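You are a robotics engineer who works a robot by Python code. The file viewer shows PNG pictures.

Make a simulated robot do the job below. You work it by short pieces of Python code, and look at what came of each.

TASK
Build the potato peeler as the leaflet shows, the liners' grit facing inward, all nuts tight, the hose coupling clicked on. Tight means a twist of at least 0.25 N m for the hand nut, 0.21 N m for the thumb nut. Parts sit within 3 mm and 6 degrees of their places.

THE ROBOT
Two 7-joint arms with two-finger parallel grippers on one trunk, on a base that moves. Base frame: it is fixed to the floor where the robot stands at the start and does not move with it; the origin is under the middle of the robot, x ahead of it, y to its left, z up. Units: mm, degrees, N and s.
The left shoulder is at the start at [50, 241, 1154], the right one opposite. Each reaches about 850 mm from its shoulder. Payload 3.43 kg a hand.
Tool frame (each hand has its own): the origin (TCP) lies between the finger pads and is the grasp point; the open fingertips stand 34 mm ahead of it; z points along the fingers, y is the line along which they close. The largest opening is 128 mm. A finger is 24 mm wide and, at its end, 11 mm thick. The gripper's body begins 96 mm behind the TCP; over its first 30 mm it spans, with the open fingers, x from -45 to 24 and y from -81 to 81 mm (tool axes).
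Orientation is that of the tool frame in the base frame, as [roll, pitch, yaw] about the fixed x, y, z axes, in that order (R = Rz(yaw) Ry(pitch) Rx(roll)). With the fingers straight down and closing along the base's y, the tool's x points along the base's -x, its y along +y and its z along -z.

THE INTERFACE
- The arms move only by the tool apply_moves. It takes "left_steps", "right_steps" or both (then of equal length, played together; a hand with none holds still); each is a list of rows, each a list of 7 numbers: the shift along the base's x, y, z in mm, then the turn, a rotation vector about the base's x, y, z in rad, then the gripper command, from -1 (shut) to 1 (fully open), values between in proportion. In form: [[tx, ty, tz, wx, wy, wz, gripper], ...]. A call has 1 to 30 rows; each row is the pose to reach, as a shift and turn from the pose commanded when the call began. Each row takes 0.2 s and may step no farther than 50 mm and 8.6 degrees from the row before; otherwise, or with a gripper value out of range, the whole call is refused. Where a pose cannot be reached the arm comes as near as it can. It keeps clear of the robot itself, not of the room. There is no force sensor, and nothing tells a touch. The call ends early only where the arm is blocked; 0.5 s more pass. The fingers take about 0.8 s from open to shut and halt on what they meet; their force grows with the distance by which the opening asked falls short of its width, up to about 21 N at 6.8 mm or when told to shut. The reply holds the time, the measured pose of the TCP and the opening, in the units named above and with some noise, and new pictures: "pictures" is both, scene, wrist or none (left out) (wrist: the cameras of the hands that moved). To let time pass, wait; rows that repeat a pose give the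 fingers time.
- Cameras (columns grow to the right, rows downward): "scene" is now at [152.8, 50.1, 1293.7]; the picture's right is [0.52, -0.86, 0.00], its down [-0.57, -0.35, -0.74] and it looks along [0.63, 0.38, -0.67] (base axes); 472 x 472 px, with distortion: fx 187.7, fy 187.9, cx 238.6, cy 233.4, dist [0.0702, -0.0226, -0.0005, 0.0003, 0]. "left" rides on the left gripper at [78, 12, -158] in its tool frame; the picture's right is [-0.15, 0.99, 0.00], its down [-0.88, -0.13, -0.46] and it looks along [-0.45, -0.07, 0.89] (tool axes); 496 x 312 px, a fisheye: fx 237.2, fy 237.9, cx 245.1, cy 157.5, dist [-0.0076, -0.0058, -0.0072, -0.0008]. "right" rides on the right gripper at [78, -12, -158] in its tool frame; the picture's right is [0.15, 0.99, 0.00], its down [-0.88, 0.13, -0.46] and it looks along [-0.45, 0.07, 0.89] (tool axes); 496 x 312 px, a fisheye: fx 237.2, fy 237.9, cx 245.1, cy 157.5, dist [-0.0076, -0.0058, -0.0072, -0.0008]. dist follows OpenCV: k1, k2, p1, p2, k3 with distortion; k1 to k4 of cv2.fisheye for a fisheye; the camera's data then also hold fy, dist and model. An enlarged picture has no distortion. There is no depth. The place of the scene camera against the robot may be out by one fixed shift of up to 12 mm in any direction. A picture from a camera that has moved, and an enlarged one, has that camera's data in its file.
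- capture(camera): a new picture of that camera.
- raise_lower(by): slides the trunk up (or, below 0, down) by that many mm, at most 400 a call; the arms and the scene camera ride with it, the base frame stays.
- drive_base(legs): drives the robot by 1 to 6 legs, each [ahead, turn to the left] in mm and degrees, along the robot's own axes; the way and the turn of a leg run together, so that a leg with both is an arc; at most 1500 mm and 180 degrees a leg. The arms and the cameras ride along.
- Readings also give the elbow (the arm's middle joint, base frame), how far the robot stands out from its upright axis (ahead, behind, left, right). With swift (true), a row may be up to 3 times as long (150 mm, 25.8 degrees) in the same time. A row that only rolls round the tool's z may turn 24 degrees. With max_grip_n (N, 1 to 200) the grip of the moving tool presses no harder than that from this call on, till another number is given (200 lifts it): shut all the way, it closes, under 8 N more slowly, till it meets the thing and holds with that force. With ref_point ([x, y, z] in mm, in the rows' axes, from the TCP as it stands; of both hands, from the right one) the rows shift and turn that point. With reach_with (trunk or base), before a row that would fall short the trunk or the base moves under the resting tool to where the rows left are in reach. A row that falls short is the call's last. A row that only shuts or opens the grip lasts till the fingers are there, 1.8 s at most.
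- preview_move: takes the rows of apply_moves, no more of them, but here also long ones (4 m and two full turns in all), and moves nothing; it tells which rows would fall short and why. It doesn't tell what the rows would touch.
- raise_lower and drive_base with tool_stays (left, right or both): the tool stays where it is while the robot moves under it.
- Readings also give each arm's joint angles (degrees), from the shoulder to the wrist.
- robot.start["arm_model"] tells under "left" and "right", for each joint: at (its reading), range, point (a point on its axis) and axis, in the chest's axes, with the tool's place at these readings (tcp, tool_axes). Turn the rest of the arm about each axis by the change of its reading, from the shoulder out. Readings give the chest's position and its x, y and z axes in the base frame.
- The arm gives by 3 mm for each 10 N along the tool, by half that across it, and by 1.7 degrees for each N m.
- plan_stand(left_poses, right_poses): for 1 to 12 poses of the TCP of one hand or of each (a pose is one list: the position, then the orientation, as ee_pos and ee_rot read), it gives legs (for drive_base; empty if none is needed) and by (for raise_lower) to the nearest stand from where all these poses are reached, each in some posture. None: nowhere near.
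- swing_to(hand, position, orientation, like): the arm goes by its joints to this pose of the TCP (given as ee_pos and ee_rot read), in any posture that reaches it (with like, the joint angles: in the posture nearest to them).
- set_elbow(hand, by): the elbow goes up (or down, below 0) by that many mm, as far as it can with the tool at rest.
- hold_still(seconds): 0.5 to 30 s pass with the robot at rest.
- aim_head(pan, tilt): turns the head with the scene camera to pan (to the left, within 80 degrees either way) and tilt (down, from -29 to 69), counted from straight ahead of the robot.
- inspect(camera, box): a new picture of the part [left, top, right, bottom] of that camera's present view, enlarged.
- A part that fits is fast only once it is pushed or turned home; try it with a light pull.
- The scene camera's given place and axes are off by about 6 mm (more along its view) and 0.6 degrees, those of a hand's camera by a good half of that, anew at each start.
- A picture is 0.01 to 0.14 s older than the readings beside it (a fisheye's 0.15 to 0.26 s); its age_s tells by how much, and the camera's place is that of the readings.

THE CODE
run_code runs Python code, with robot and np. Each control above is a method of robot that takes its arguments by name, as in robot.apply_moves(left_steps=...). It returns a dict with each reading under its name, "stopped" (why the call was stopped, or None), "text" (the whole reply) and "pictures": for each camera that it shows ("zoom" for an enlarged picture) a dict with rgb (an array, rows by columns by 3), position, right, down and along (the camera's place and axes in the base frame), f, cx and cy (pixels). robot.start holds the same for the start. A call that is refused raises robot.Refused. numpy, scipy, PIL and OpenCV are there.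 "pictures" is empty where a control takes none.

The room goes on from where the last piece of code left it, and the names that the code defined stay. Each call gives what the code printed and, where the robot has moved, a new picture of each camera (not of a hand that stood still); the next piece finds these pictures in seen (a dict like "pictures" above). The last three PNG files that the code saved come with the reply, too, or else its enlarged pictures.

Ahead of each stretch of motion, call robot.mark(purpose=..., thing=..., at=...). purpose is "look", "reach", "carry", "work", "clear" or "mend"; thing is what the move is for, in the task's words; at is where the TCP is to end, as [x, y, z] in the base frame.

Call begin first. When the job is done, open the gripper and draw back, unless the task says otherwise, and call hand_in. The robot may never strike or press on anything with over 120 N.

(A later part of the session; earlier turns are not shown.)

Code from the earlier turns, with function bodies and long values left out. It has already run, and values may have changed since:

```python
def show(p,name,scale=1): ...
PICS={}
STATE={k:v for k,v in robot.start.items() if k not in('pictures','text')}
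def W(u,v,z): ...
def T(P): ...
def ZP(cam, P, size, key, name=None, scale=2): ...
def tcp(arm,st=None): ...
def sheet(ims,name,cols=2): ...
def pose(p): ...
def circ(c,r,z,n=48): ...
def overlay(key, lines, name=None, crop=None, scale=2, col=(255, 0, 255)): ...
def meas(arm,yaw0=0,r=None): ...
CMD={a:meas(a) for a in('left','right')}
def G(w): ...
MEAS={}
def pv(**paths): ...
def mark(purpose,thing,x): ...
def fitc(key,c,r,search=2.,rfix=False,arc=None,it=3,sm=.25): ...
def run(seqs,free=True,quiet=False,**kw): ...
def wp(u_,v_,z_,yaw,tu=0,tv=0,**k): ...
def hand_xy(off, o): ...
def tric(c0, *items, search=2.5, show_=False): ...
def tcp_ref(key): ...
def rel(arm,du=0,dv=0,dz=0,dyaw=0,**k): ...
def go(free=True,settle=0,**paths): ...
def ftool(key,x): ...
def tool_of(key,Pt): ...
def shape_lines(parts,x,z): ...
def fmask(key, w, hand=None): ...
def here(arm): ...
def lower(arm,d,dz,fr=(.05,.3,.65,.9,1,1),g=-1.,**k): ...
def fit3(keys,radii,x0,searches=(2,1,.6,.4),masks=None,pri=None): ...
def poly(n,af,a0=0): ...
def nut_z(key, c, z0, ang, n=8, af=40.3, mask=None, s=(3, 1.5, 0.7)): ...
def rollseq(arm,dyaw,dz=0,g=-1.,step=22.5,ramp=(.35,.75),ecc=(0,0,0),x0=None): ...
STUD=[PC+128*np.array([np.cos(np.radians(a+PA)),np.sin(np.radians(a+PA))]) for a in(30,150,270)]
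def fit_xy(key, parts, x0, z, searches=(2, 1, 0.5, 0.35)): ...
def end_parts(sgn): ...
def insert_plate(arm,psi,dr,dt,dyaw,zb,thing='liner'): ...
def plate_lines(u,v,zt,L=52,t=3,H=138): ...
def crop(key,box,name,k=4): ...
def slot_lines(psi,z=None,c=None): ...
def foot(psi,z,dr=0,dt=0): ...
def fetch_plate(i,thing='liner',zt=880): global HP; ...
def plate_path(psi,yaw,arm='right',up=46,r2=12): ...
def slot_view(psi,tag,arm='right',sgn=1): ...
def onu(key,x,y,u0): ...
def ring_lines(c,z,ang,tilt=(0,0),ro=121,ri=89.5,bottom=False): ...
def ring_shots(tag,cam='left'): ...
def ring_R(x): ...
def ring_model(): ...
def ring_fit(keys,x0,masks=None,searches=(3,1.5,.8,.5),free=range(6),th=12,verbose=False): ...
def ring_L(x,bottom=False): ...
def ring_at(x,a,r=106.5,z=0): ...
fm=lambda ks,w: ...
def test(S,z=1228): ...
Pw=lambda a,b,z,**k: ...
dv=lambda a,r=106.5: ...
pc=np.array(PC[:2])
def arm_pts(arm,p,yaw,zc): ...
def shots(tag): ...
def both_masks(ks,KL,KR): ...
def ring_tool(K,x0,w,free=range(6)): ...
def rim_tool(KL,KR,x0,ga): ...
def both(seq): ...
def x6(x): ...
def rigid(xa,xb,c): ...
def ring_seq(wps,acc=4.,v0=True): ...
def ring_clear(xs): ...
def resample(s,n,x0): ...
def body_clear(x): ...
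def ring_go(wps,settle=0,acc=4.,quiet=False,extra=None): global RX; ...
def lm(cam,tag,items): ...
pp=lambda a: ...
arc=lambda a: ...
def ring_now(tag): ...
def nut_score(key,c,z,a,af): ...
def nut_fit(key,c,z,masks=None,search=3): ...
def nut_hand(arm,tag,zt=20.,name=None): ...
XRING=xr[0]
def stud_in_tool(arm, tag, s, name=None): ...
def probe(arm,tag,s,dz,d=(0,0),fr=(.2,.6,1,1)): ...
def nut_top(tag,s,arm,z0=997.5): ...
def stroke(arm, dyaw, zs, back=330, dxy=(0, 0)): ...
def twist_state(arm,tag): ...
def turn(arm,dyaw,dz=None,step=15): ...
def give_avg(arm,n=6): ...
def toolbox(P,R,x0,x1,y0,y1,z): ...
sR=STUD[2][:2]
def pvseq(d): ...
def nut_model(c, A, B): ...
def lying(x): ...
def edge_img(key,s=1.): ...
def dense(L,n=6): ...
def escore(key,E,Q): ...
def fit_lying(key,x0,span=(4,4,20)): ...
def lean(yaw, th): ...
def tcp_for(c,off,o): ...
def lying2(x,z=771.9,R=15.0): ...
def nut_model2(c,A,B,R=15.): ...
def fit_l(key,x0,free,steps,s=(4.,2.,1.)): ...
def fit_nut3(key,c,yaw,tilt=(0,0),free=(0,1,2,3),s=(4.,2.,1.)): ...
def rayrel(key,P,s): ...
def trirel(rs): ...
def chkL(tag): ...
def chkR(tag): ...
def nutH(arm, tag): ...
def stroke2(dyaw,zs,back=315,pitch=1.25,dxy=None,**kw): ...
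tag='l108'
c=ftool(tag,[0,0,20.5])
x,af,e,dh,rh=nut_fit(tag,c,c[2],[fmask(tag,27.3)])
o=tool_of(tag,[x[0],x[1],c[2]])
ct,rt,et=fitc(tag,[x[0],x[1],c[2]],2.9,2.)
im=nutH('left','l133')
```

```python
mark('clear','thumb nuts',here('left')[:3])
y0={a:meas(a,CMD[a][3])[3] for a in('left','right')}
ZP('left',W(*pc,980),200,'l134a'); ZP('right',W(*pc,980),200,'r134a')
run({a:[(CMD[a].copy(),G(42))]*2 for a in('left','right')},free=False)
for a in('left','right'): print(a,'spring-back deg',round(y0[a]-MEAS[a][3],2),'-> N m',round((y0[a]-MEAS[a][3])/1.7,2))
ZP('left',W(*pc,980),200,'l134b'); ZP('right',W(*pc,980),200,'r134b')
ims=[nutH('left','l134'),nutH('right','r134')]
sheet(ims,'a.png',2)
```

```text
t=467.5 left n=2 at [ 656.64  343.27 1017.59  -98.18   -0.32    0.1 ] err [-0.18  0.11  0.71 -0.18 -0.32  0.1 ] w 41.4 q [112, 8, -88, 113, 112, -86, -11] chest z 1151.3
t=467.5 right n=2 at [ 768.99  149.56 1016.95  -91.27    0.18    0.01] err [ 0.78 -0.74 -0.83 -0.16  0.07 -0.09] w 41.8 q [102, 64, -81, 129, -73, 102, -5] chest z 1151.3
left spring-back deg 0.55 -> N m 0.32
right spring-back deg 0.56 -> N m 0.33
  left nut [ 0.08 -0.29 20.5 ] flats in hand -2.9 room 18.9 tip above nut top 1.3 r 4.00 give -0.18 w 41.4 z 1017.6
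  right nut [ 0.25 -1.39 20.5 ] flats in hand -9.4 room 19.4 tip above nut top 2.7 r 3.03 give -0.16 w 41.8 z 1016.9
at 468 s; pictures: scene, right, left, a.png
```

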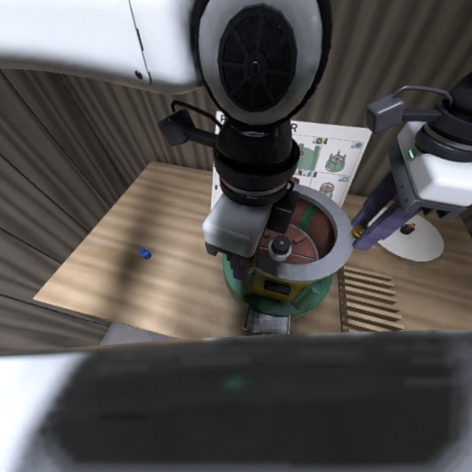

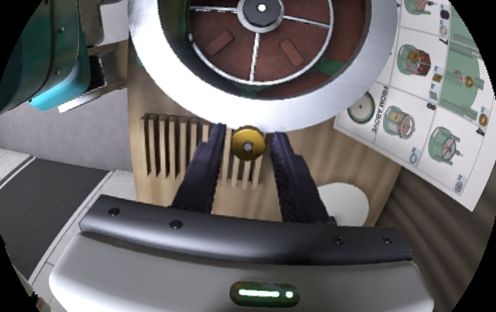

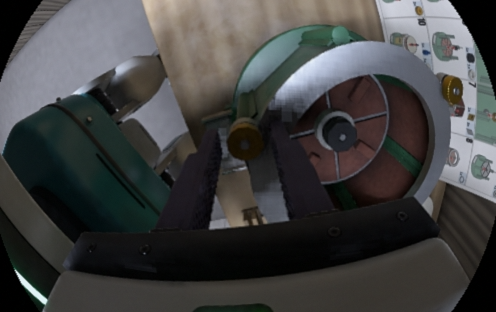

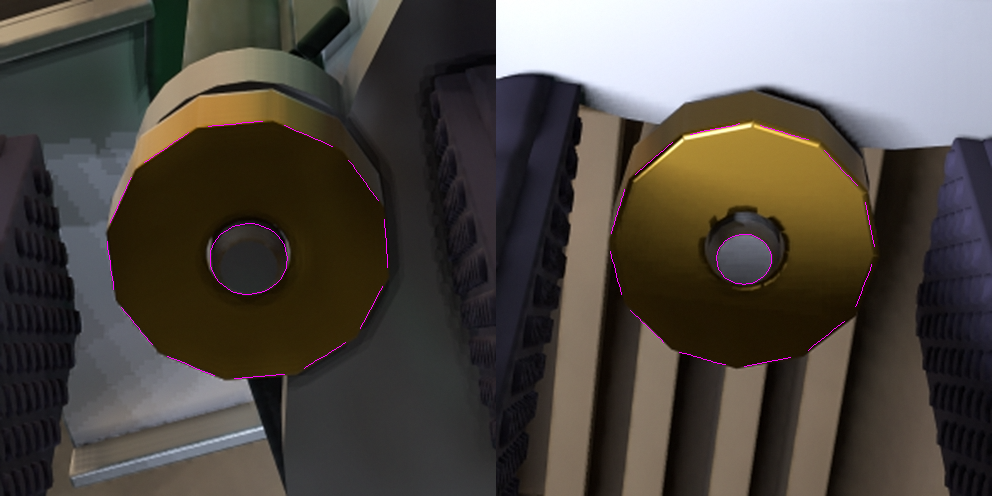

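```python
P,e=tric([999,-111.5,807.5],('r114n',5.),('s114n',5.),search=4); print('nipple top',P,e)
for k in('r114n','s114n'):
    for z in (789,791,793): print(k,z,fitc(k,[P[0],P[1],z],14.5,2.5))
lines=lambda c:[circ(c[:2],5,c[2]),circ(c[:2],14.5,c[2]-17),circ(c[:2],14.5,c[2]-38),circ(c[:2],105,c[2]-38),circ(c[:2],105,c[2]-42)]
sheet([overlay('r114n',lines(P)),overlay('s114n',lines(P))],'a.png',2)
Pc,e=tric([714.5,658.2,803.5],('l114c',5.5),('s114c',5.5),search=4); print('coupling top',Pc,e)
lc=lambda c:[circ(c[:2],5.5,c[2]),circ(c[:2],11,c[2]-18),circ(c[:2],11,c[2]-44)]
sheet([overlay('l114c',lc(Pc)),overlay('s114c',lc(Pc))],'b.png',2)
```

```text
r114n [ 999.21 -116.18  807.5 ] 4.77 0.053
   s114n [1000.03 -111.79  807.5 ] 4.69 0.052
nipple top [ 998.81 -111.41  809.92] [1.4, 1.4]
r114n 789 (array([1000.01, -112.09,  789.  ]), np.float64(15.17901469733334), 0.2299634888994166)
r114n 791 (array([ 999.47, -112.79,  791.  ]), np.float64(15.754340044207426), 0.3286207218694355)
r114n 793 (array([ 999.08, -114.09,  793.  ]), np.float64(13.752532734741884), 0.14013599929518172)
s114n 789 (array([1002.26, -113.81,  789.  ]), np.float64(13.818894805792263), 0.17971015946215316)
s114n 791 (array([1000.66, -112.39,  791.  ]), np.float64(13.471516230685115), 0.16277450657044393)
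s114n 793 (array([ 998.7 , -110.62,  793.  ]), np.float64(13.42748632185619), 0.1640979631895158)
   l114c [714.49 655.23 803.5 ] 5.6 0.072
   s114c [715.92 656.79 803.5 ] 5.78 0.059
coupling top [715.19 656.16 804.58] [0.3, 0.3]
at 468 s; pictures: a.png, b.png
```

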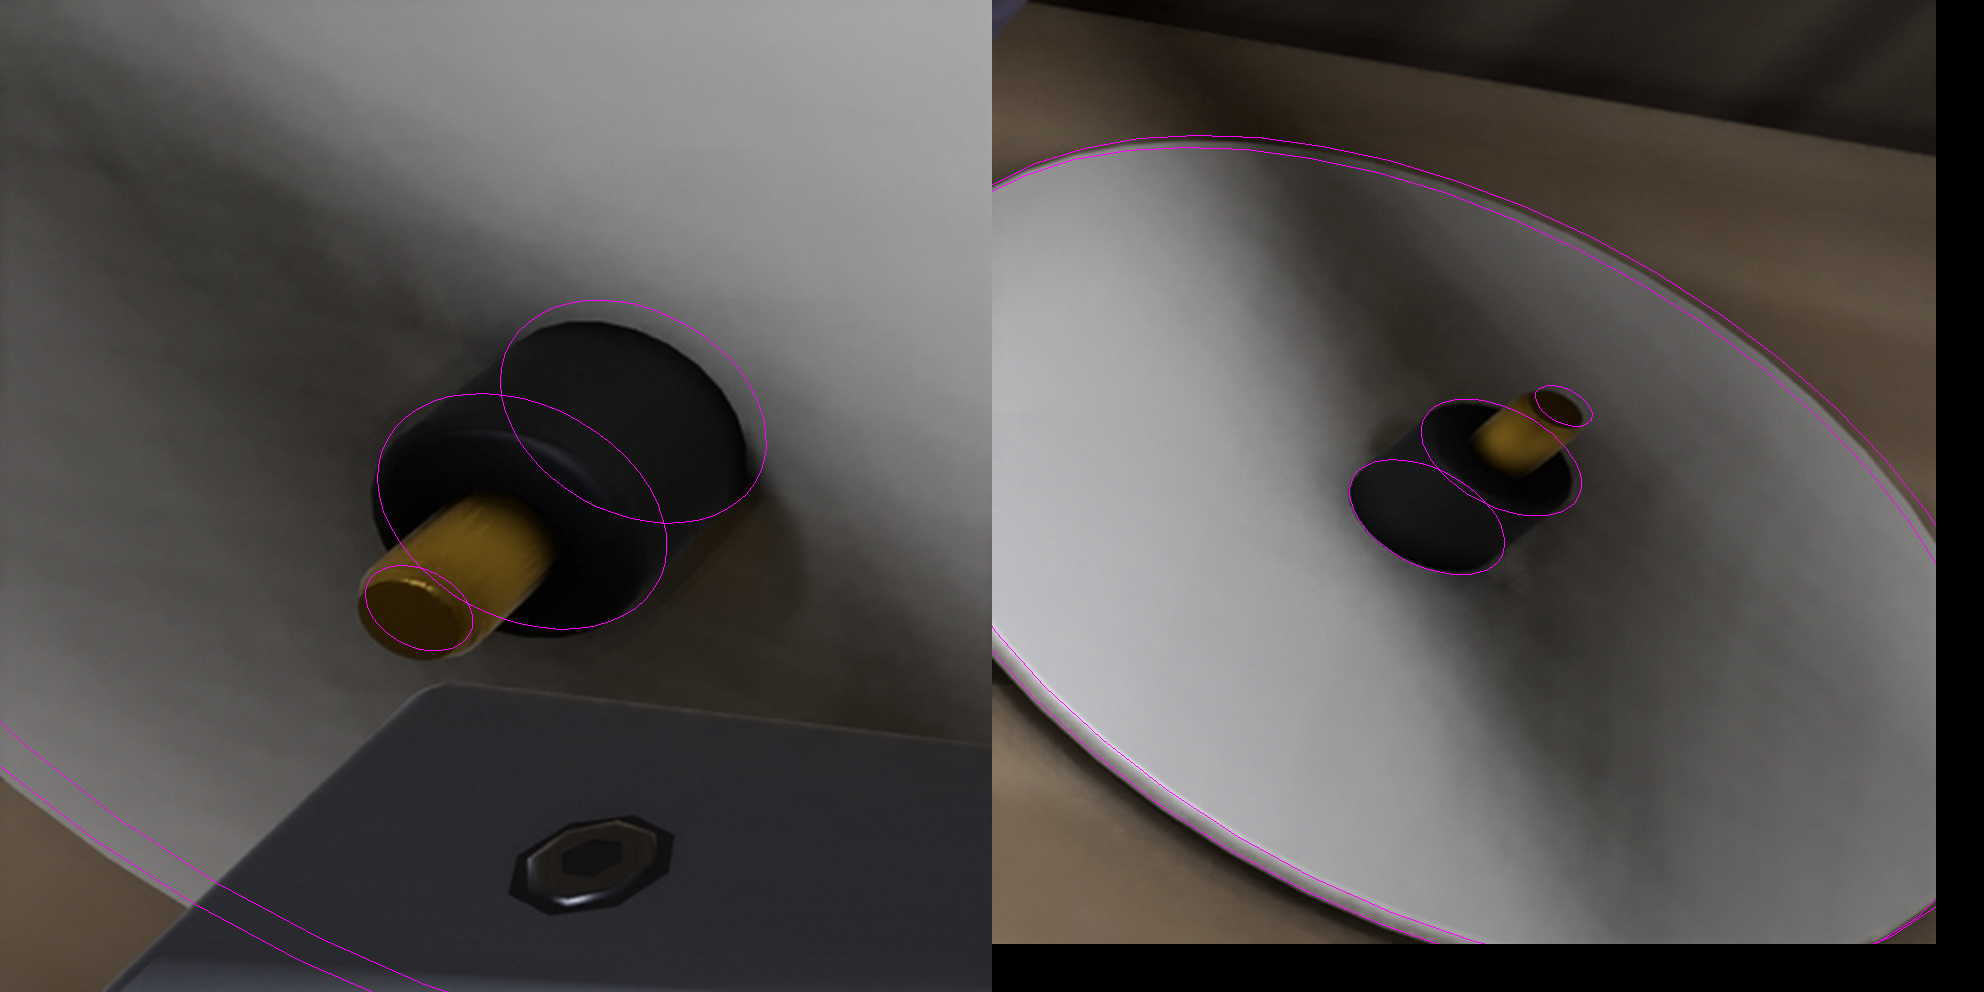

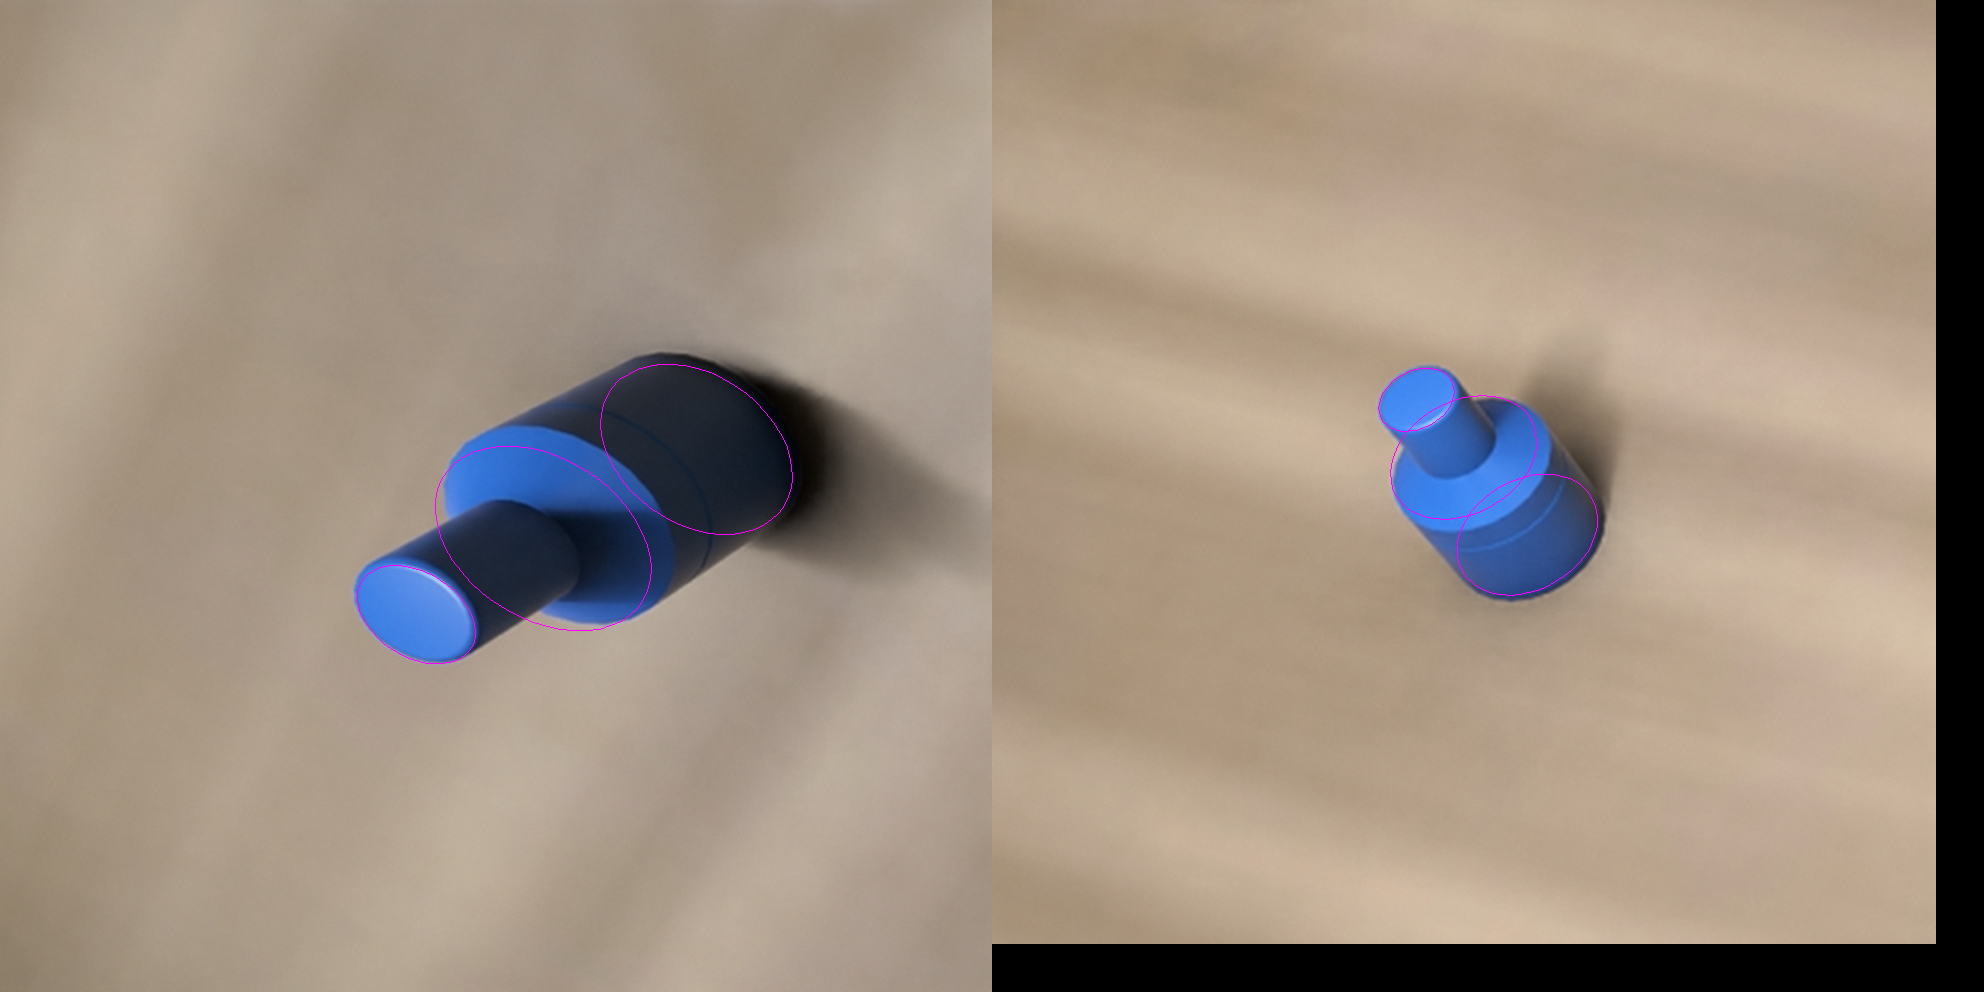

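```python
cLid=np.array([998.5,-112.0]); cCp=np.array([714.6,656.6])
L=[rel('left',dz=45,g=G(42),r=20),wp(700,560,1000,-135,r=70),wp(*cCp,880,-162,r=35),wp(*cCp,826,-162,v=25)]
R_=[rel('right',dz=45,g=G(48),r=20),wp(900,0,1030,-80,r=70),wp(*cLid,900,-72,r=35),wp(*cLid,842,-72,v=25)]
pv(left=L,right=R_)
mark('reach','lid and hose coupling',[*cLid,842])
go(left=L,right=R_,settle=2)
ZP('right',W(*cLid,795),60,'r135'); ZP('left',W(*cCp,785),64,'l135'); ZP('scene',W(*cLid,790),40,'s135n'); ZP('scene',W(*cCp,785),40,'s135c')
Pn,e=tric([*cLid,809.5],('r135',4.8),('s135n',4.8),search=4); print('nipple top',Pn,e)
cn,rn,en=fitc('r135',[*cLid,809.5],4.8,4.); cb,rb,eb=fitc('r135',[cn[0],cn[1],793],14.,2.); print(cn,rn,tool_of('r135',cn),cb,rb,tool_of('r135',cb))
cc,rc,ec=fitc('l135',[*cCp,805],5.6,4.); cb2,rb2,eb2=fitc('l135',[cc[0],cc[1],784],11.4,2.); print(cc,rc,tool_of('l135',cc),cb2,rb2,tool_of('l135',cb2))
sheet([overlay('r135',[circ(cn[:2],rn,cn[2]),circ(cb[:2],rb,cb[2]),circ(cb[:2],14,772)]),overlay('l135',[circ(cc[:2],rc,cc[2]),circ(cb2[:2],rb2,cb2[2]),circ(cb2[:2],11.4,760)])],'a.png',2)
```

```text
16 rows: every row is in reach
t=471.4 left n=18 at [ 713.3   656.54  827.25 -162.09   -0.12    0.1 ] err [-1.3  -0.06  1.25 -0.09 -0.12  0.1 ] w 41.4 q [83, 55, -97, 109, 82, -79, -124] chest z 1150.8
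t=471.4 right n=18 at [ 997.2  -112.63  840.67  -71.85    0.03   -0.21] err [-1.3  -0.63 -1.33  0.15  0.03 -0.21] w 47.6 q [80, 68, -90, 64, -89, 80, -96] chest z 1150.8
   r135 [ 999.38 -114.54  809.5 ] 5.26 0.226
   s135n [ 998.19 -110.12  809.5 ] 4.51 0.106
nipple top [1000.74 -114.35  806.5 ] [1.5, 1.5]
[ 999.38 -114.54  809.5 ] 5.2576734685019275 [-2.02  0.71 32.25] [ 998.79 -113.4   793.  ] 13.962591979778876 [-0.73  0.45 48.75]
[713.26 656.78 805.  ] 5.427558556240583 [ 0.28 -0.52 22.8 ] [713.48 656.7  784.  ] 11.87072654864059 [ 0.52 -0.41 43.8 ]
at 471 s; pictures: scene, right, left, a.png
```

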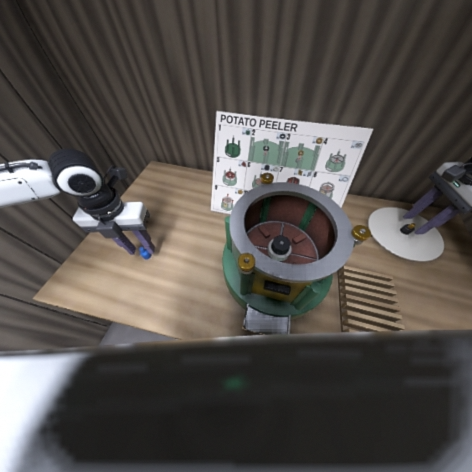

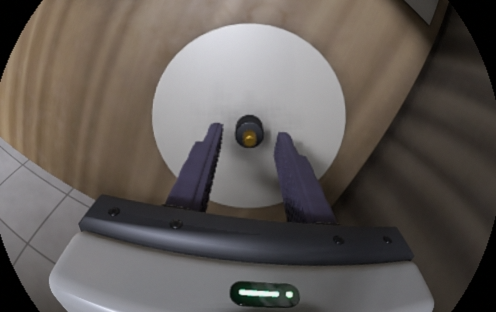

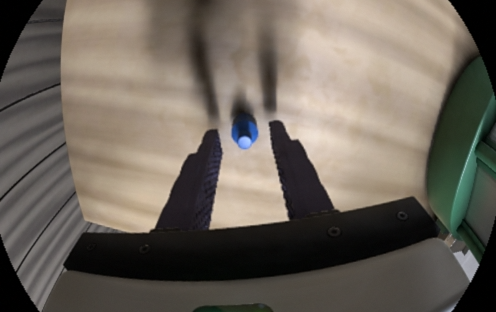

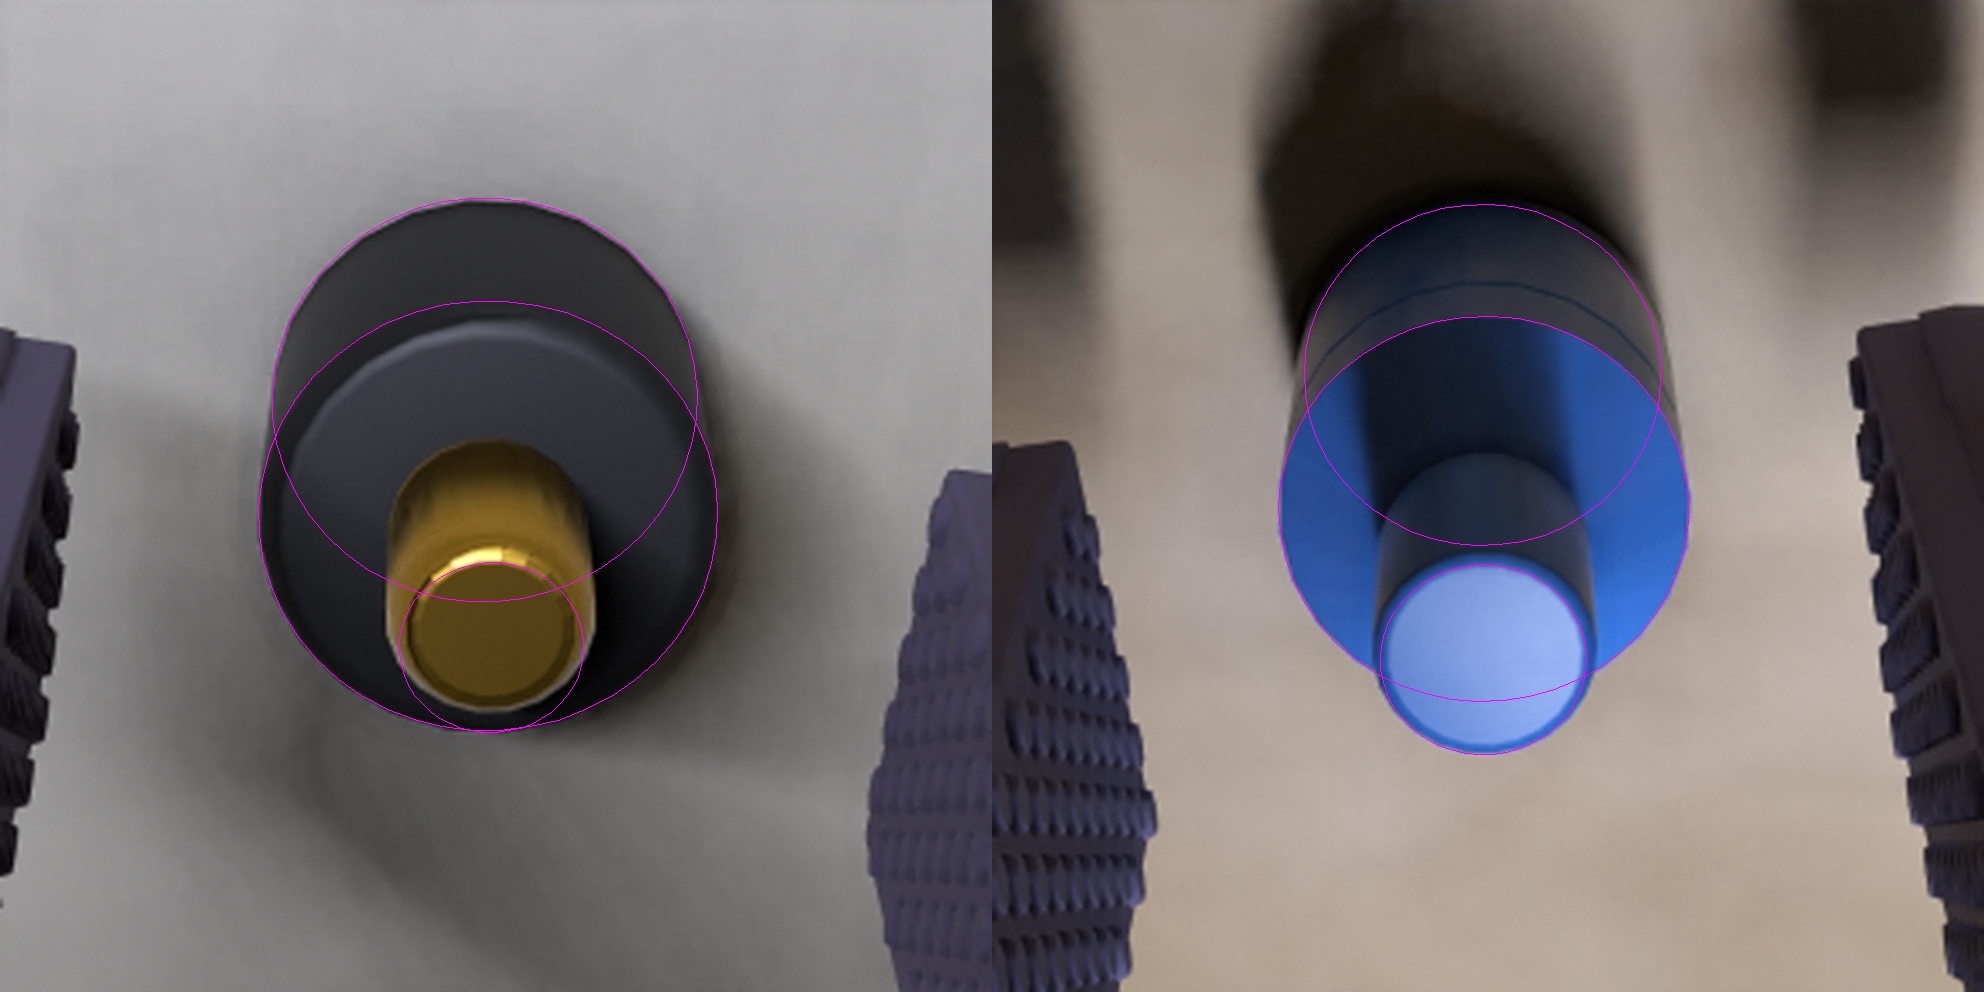

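```python
ZP('scene',W(*pc,980),150,'s136r'); xr_,e,n=ring_fit(['s136r'],XRING,free=(0,1,2,3,4,5)); print('ring',xr_-XRING,e,n)
ims=[]
for i,s in enumerate(STUD):
    s=s[:2]; tag='s136_%d'%i; ZP('scene',W(*s,992),30,tag); c,r_,e=fitc(tag,[*s,998.6],2.97,3.)
    b=nut_z(tag,c[:2],996,np.arange(0,30,2.),12,28.8); print(i,'tip',np.round(c[:2]-s,2),round(r_,2),'nut top',b)
    x=np.array([c[0],c[1],b[2]]); ims.append(overlay(tag,shape_lines(poly(12,28.8),x,b[1])+[circ(c[:2],2.97,998.6),circ(c[:2],15.4,980.6)],scale=1))
sheet(ims,'a.png',3)
ZP('right',W(965,330,800),110,'r136'); show(PICS['r111'],'b.png',2)
```

```text
ring [ 3.48 -1.49 -0.67  0.07  0.07  0.39] 0.078 478
0 tip [ 1.26 -0.95] 2.96 nut top (12.030862574776014, np.float64(995.4), np.float64(24.0))
1 tip [ 1.84 -1.07] 2.97 nut top (11.287701841195425, np.float64(995.8), np.float64(18.0))
2 tip [ 1.59 -0.65] 2.96 nut top (10.450369797150294, np.float64(995.5), np.float64(18.0))
at 471 s; pictures: a.png, b.png
```

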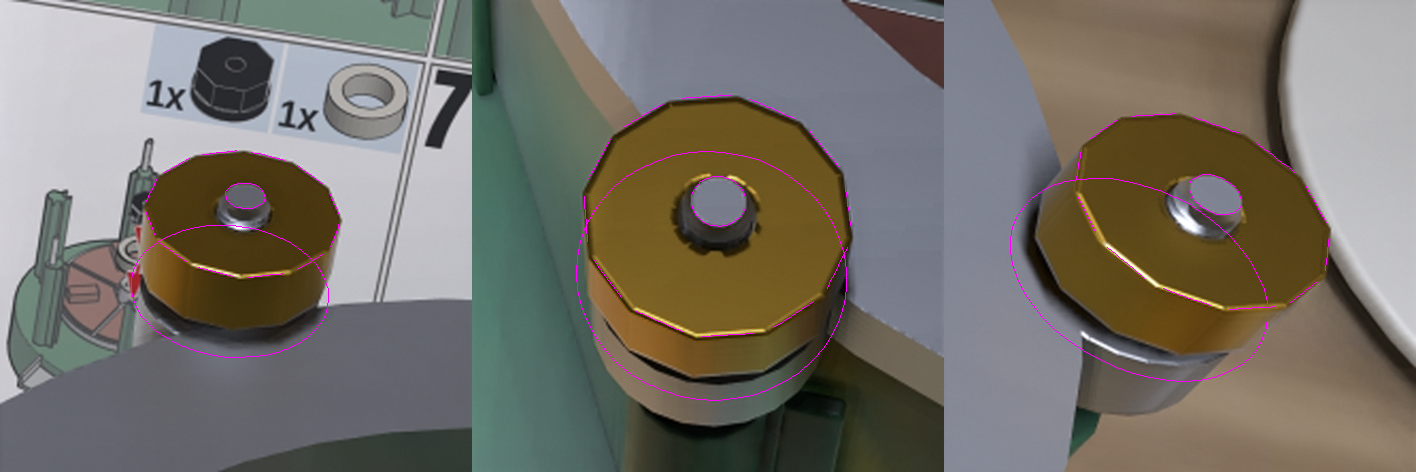

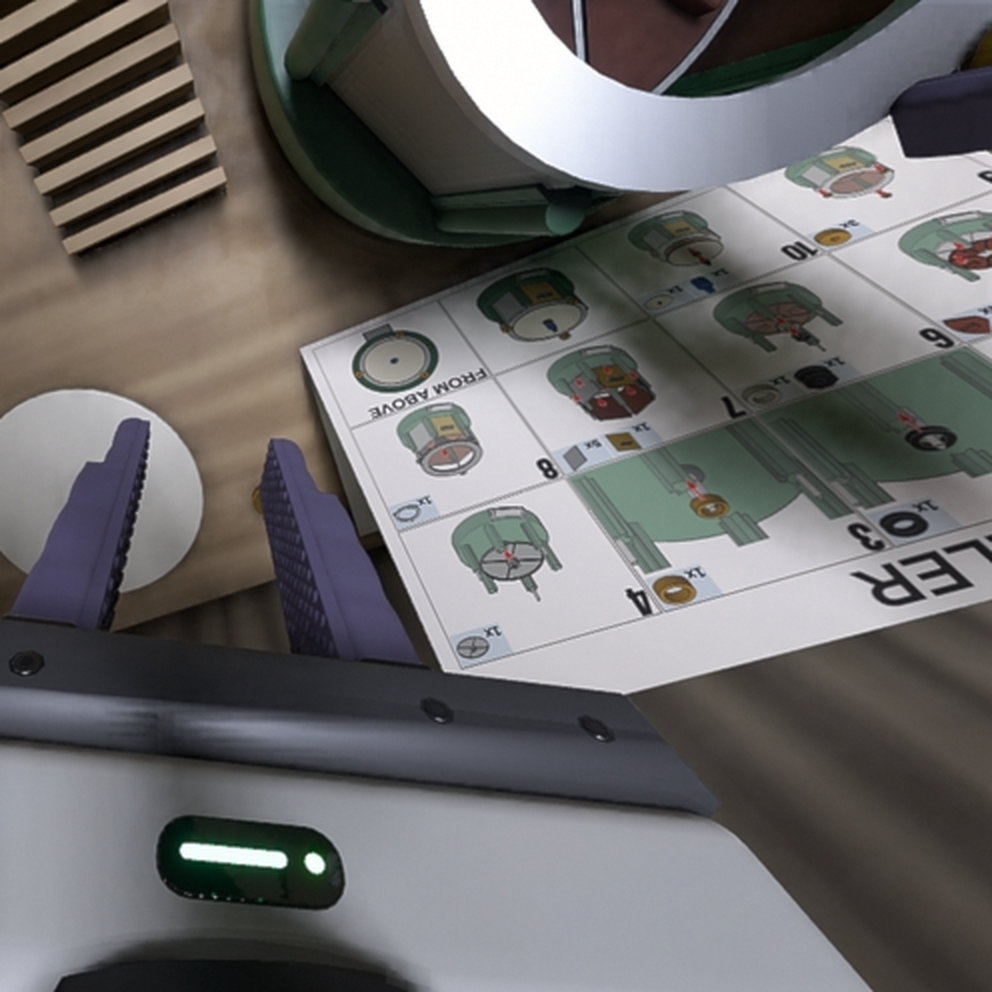

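```python
dR=hand_xy([-0.4,0.3,0],[-72,0,0]); dL=hand_xy([0.3,-0.3,0],[-162,0,0])
zr=807.8-here('right')[2]; zl=798.6-here('left')[2]
mark('reach','lid and hose coupling',[*cLid,807.8])
fr=(.12,.45,.78,.95,1)
run({'left':[(CMD['left']+[dL[0]*f,dL[1]*f,zl*f,0,0,0],G(36)) for f in fr],'right':[(CMD['right']+[dR[0]*f,dR[1]*f,zr*f,0,0,0],G(41)) for f in fr]},free=False)
run({a:[(CMD[a].copy(),-1.)] for a in('left','right')},free=False)
def lidH(tag):
    P,R=tcp('right'); ZP('right',P+R@[0,0,12],70,tag); c=ftool(tag,[0,0,-1.5]); cn,rn,en=fitc(tag,c,4.6,3.); c2=ftool(tag,[0,0,36]); ya=here('right')[3]+180
    cb,rb,eb=fitc(tag,c2,13.9,3.,rfix=True,arc=[(ya-70,ya+70)]); print('  lid: nipple top',tool_of(tag,cn),round(rn,2),'boss foot',tool_of(tag,cb),'w',STATE['right_width'])
    return overlay(tag,[circ(cn[:2],rn,cn[2]),circ(cb[:2],rb,cb[2])],scale=1)
def cpH(tag):
    P,R=tcp('left'); ZP('left',P+R@[0,0,14],80,tag); c=ftool(tag,[0,0,-6]); cn,rn,en=fitc(tag,c,5.5,3.); c2=ftool(tag,[0,0,15]); ya=here('left')[3]+180
    cb,rb,eb=fitc(tag,c2,11.85,3.,rfix=True,arc=[(ya-70,ya+70),(ya+120,ya+150),(ya+210,ya+240)]); print('  coupling: top',tool_of(tag,cn),round(rn,2),'shoulder',tool_of(tag,cb),'w',STATE['left_width'])
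    return overlay(tag,[circ(cn[:2],rn,cn[2]),circ(cb[:2],rb,cb[2])],scale=1)
ims=[lidH('r137'),cpH('l137')]
mark('carry','lid and hose coupling',[*cLid,816])
fr=(.1,.35,.7,1,1)
run({a:[(CMD[a]+[0,0,8*f,0,0,0],-1.) for f in fr] for a in('left','right')},free=False)
ims+=[lidH('r138'),cpH('l138')]
sheet(ims,'a.png',2)
```

```text
t=472.6 left n=5 at [ 714.93  657.84  799.64 -162.07   -0.12    0.09] err [ 0.79  0.89  1.04 -0.02 -0.06  0.04] w 35.6 q [80, 54, -98, 107, 79, -76, -124] chest z 1150.8
t=472.6 right n=5 at [ 999.52 -112.89  807.25  -71.81    0.01   -0.13] err [ 1.26 -0.28 -0.55  0.11  0.   -0.02] w 41.0 q [76, 66, -90, 60, -88, 76, -97] chest z 1150.8
t=473.4 left n=1 at [ 714.34  656.81  799.01 -162.07   -0.07    0.11] err [ 0.19 -0.13  0.41 -0.03 -0.01  0.07] w 23.4 q [80, 54, -98, 107, 79, -76, -124] chest z 1150.8
t=473.4 right n=1 at [ 999.63 -112.66  807.56  -71.8     0.01   -0.14] err [ 1.36 -0.05 -0.24  0.12 -0.01 -0.03] w 27.4 q [76, 66, -90, 61, -88, 76, -97] chest z 1150.8
  lid: nipple top [-0.29  0.12 -1.5 ] 4.88 boss foot [ 0.44  0.02 36.  ] w 27.4
  coupling: top [-0.72 -0.11 -6.  ] 5.4 shoulder [-0.55 -0.08 15.  ] w 23.4
t=474.9 left n=5 at [ 716.05  656.44  807.29 -162.05   -0.07    0.1 ] err [ 1.91 -0.51  0.69 -0.   -0.01  0.05] w 23.4 q [80, 54, -98, 108, 80, -77, -124] chest z 1150.8
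t=474.9 right n=5 at [ 998.64 -112.51  815.28  -71.81    0.05   -0.1 ] err [ 0.38  0.1  -0.52  0.11  0.04  0.  ] w 27.4 q [77, 66, -90, 61, -89, 77, -97] chest z 1150.8
  lid: nipple top [-0.23  0.11 -1.5 ] 4.88 boss foot [ 0.44 -0.03 36.  ] w 27.4
  coupling: top [-0.72 -0.13 -6.  ] 5.4 shoulder [-0.54 -0.06 15.  ] w 23.4
at 475 s; pictures: scene, right, left, a.png
```

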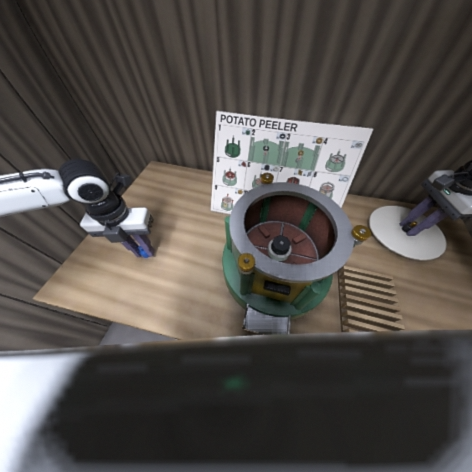

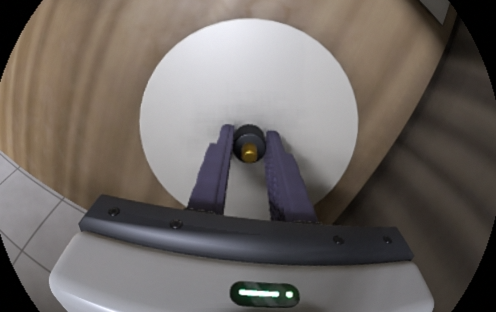

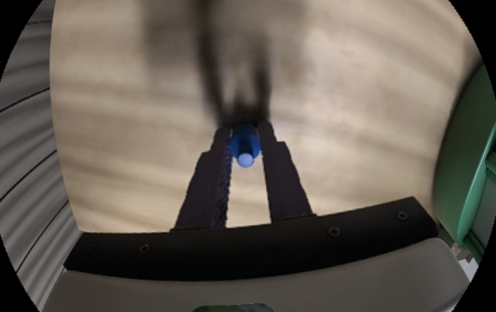

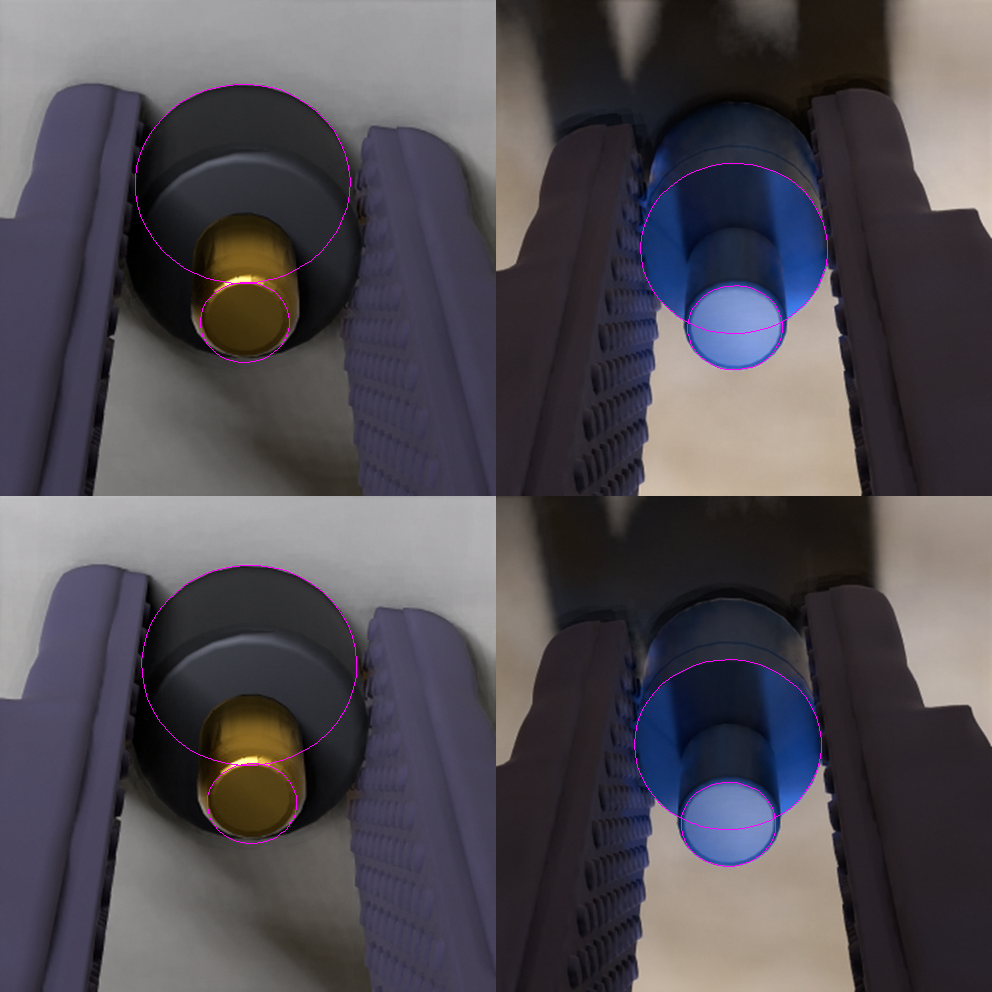

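```python
cR=np.array([768.0,280.0])
R_=[rel('right',dz=50,v=15,r=22),wp(965,-70,1062,-72,r=70,v=30),wp(cR[0]+20,cR[1]-35,1070,-72,r=28,v=32),wp(*cR,1066,-72,r=10,v=16),wp(*cR,1037,-72,v=12)]
L=[rel('left',dz=50,v=15,r=22),wp(720,630,1020,-162,r=60,v=22),wp(735,540,1085,-162,v=18)]
pv(left=L,right=R_)
mark('carry','lid',[*cR,1037])
go(left=L,right=R_,settle=2)
ims=[lidH('r139n'),cpH('l139n')]
def lid_vs_ring(tag):
    ZP('right',W(*pc,990),280,tag); P,R=tcp_ref(tag); c=T(P+R@[0.2,0,36]); m=fmask(tag,27.4)
    xl_,e=fit3([tag],[104.5],[*c,0,0],masks=[m]); print('lid rim',xl_,e,'tool',tool_of(tag,xl_[:3]))
    cam=T(pose(PICS[tag])[0])
    def lidmask(Q,zz):
        X=np.c_[Q,zz]; X=cam+(X-cam)*((xl_[2]-2-cam[2])/(X[:,2]-cam[2]))[:,None]; return 1.*(np.linalg.norm(X[:,:2]-xl_[:2],axis=1)>108)
    x,e,n=ring_fit([tag],XRING+[.5,-.5,1.2,0,0,0],[[m,lidmask]],free=(0,1,2)); print('ring',x[:3],e,n,'ring - lid',x[:3]-xl_[:3])
    return overlay(tag,ring_L(x)+[circ(xl_[:2],104.5,xl_[2])])
im=lid_vs_ring('r139'); im.save('a.png')
ZP('scene',W(*pc,990),170,'s139','b.png')
```

```text
26 rows: every row is in reach
t=481.1 left n=28 at [ 736.29  540.36 1085.88 -162.08   -0.11    0.12] err [ 1.29  0.36  0.88 -0.08 -0.11  0.12] w 23.4 q [111, 35, -85, 102, 111, -103, -109] chest z 1151.3
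t=481.1 right n=28 at [ 768.76  279.72 1036.63  -71.8     0.04   -0.01] err [ 0.76 -0.28 -0.37  0.2   0.04 -0.01] w 27.4 q [107, 37, -86, 115, -71, 97, -12] chest z 1151.3
  lid: nipple top [ 0.13 -0.19 -1.5 ] 4.4 boss foot [ 0.48 -0.04 36.  ] w 27.4
  coupling: top [-0.64 -0.28 -6.  ] 5.39 shoulder [-0.57 -0.07 15.  ] w 23.4
lid rim [ 769.09  280.29 1000.62    0.      0.46] 0.044604264745274236 tool [ 1.02 -0.13 36.44]
ring [768.3  278.08 981.94] 0.093 184 ring - lid [ -0.79  -2.2  -18.67]
at 481 s; pictures: scene, right, left, a.png, b.png
```

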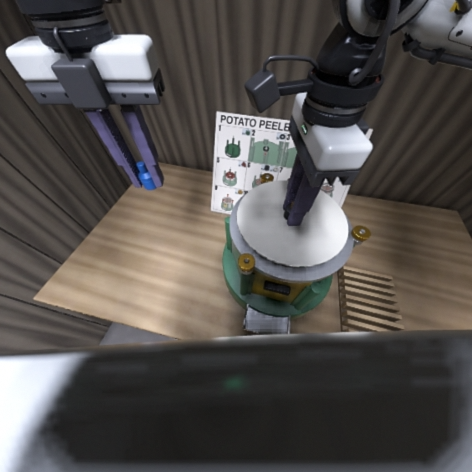

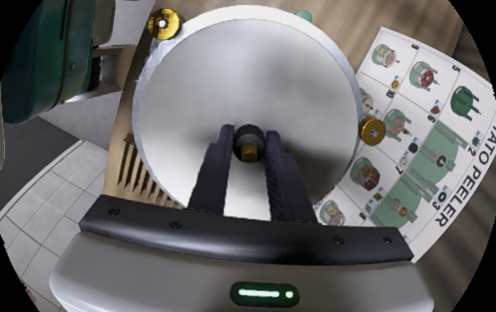

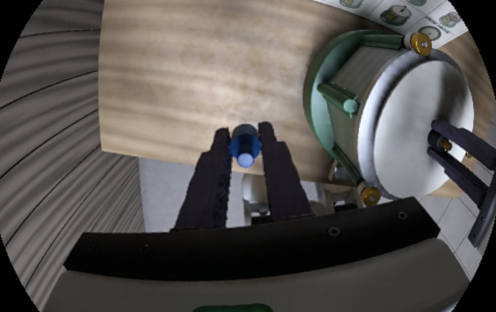

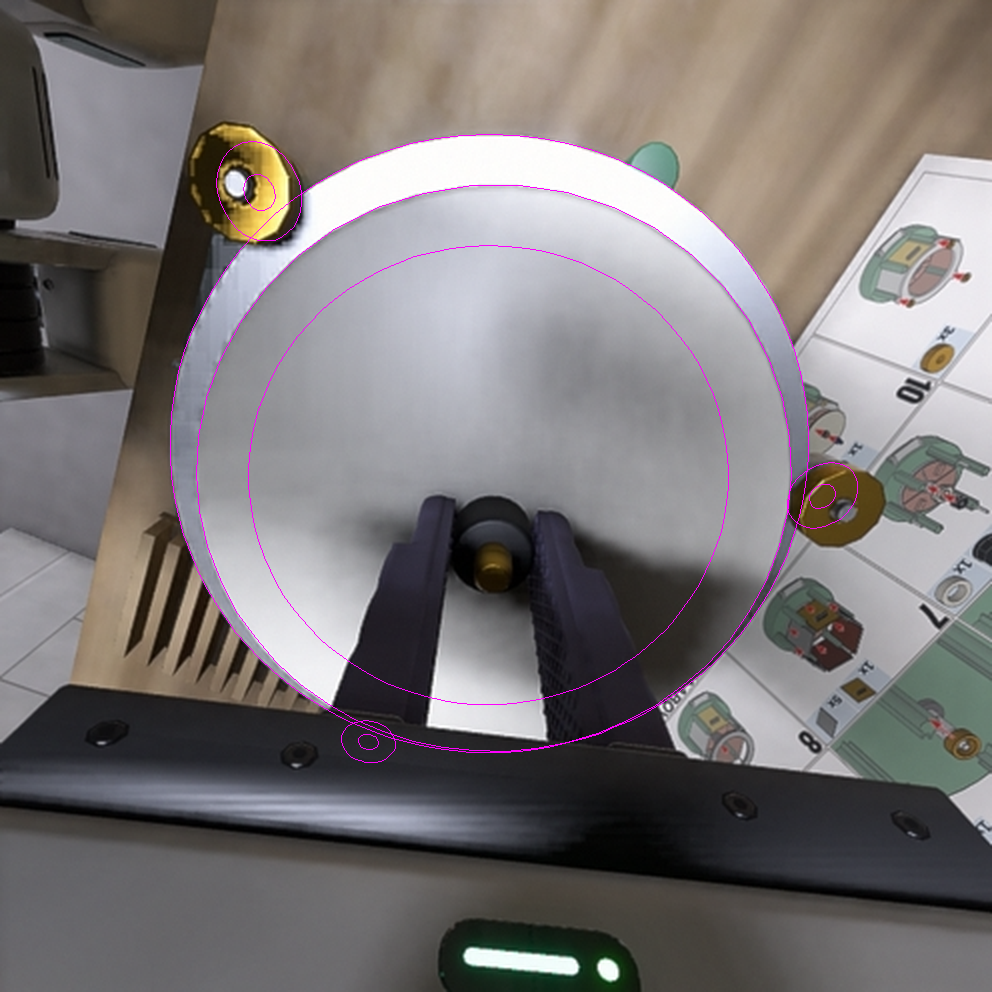

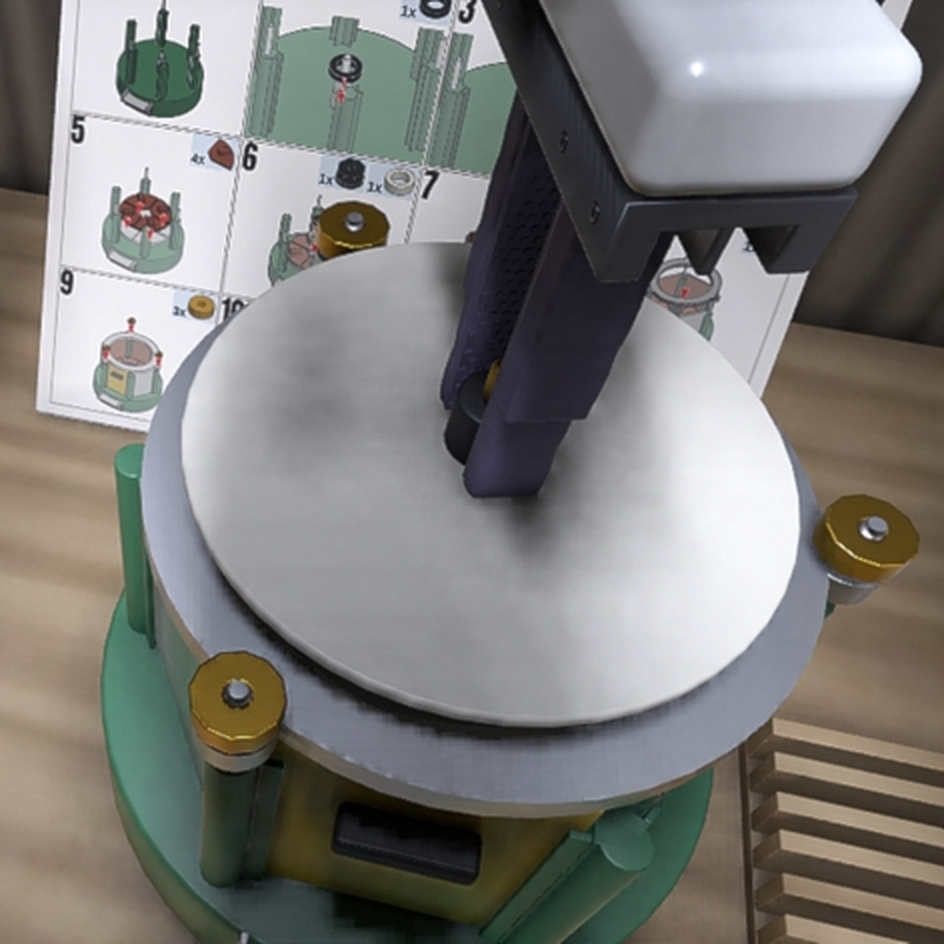

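```python
mark('carry','lid',[767.4,278.2,1021])
lower('right',(-0.65,-1.9),-5,fr=(.25,.7,1,1))
def lid_off(tag):
    ZP('right',W(*pc,990),280,tag); P,R=tcp_ref(tag); c=T(P+R@[0.2,0,36]); m=fmask(tag,27.4)
    xl_,e=fit3([tag],[104.5],[*c,0,0],masks=[m]); cam=T(pose(PICS[tag])[0])
    def lidmask(Q,zz):
        X=np.c_[Q,zz]; X=cam+(X-cam)*((xl_[2]-2-cam[2])/(X[:,2]-cam[2]))[:,None]; return 1.*(np.linalg.norm(X[:,:2]-xl_[:2],axis=1)>108)
    x,e,n=ring_fit([tag],XRING+[1,-2,1.2,0,0,0],[[m,lidmask]],free=(0,1,2)); print('lid',xl_,'ring',x[:3],e,n,'ring - lid',x[:3]-xl_[:3]); return x[:3]-xl_[:3]
d=lid_off('r140')
if np.abs(d[:2]).max()<1.6:
    dd=np.clip(d[:2]+[.1,.3],-1,1)*.7
    run({'right':[(CMD['right']+[dd[0]*min(1,4*f),dd[1]*min(1,4*f),-10.6*f,0,0,0],-1.) for f in(.08,.3,.6,.88,1,1)]},free=False)
    d=lid_off('r141'); im=lidH('r141n')
ZP('scene',W(*pc,990),170,'s141','b.png')
```

```text
t=482.1 right n=4 at [ 768.99  278.1  1032.42  -71.79    0.08   -0.1 ] err [ 1.26  0.14  0.61  0.11  0.06 -0.09] w 27.4 q [107, 37, -86, 115, -72, 97, -12] chest z 1151.3
lid [768.95 278.32 995.84  -0.39  -0.52] ring [768.51 277.9  980.55] 0.095 191 ring - lid [ -0.44  -0.43 -15.29]
t=483.4 right n=6 at [ 768.19  277.51 1022.41  -71.76    0.07   -0.06] err [ 0.7  -0.36  1.2   0.14  0.05 -0.05] w 27.4 q [106, 37, -87, 116, -73, 96, -12] chest z 1151.3
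lid [768.26 277.91 987.03  -0.11   0.27] ring [768.58 277.35 981.45] 0.096 186 ring - lid [ 0.32 -0.56 -5.58]
  lid: nipple top [ 0.06 -0.14 -1.5 ] 4.4 boss foot [ 0.47  0.01 36.  ] w 27.4
at 483 s; pictures: scene, right, b.png
```

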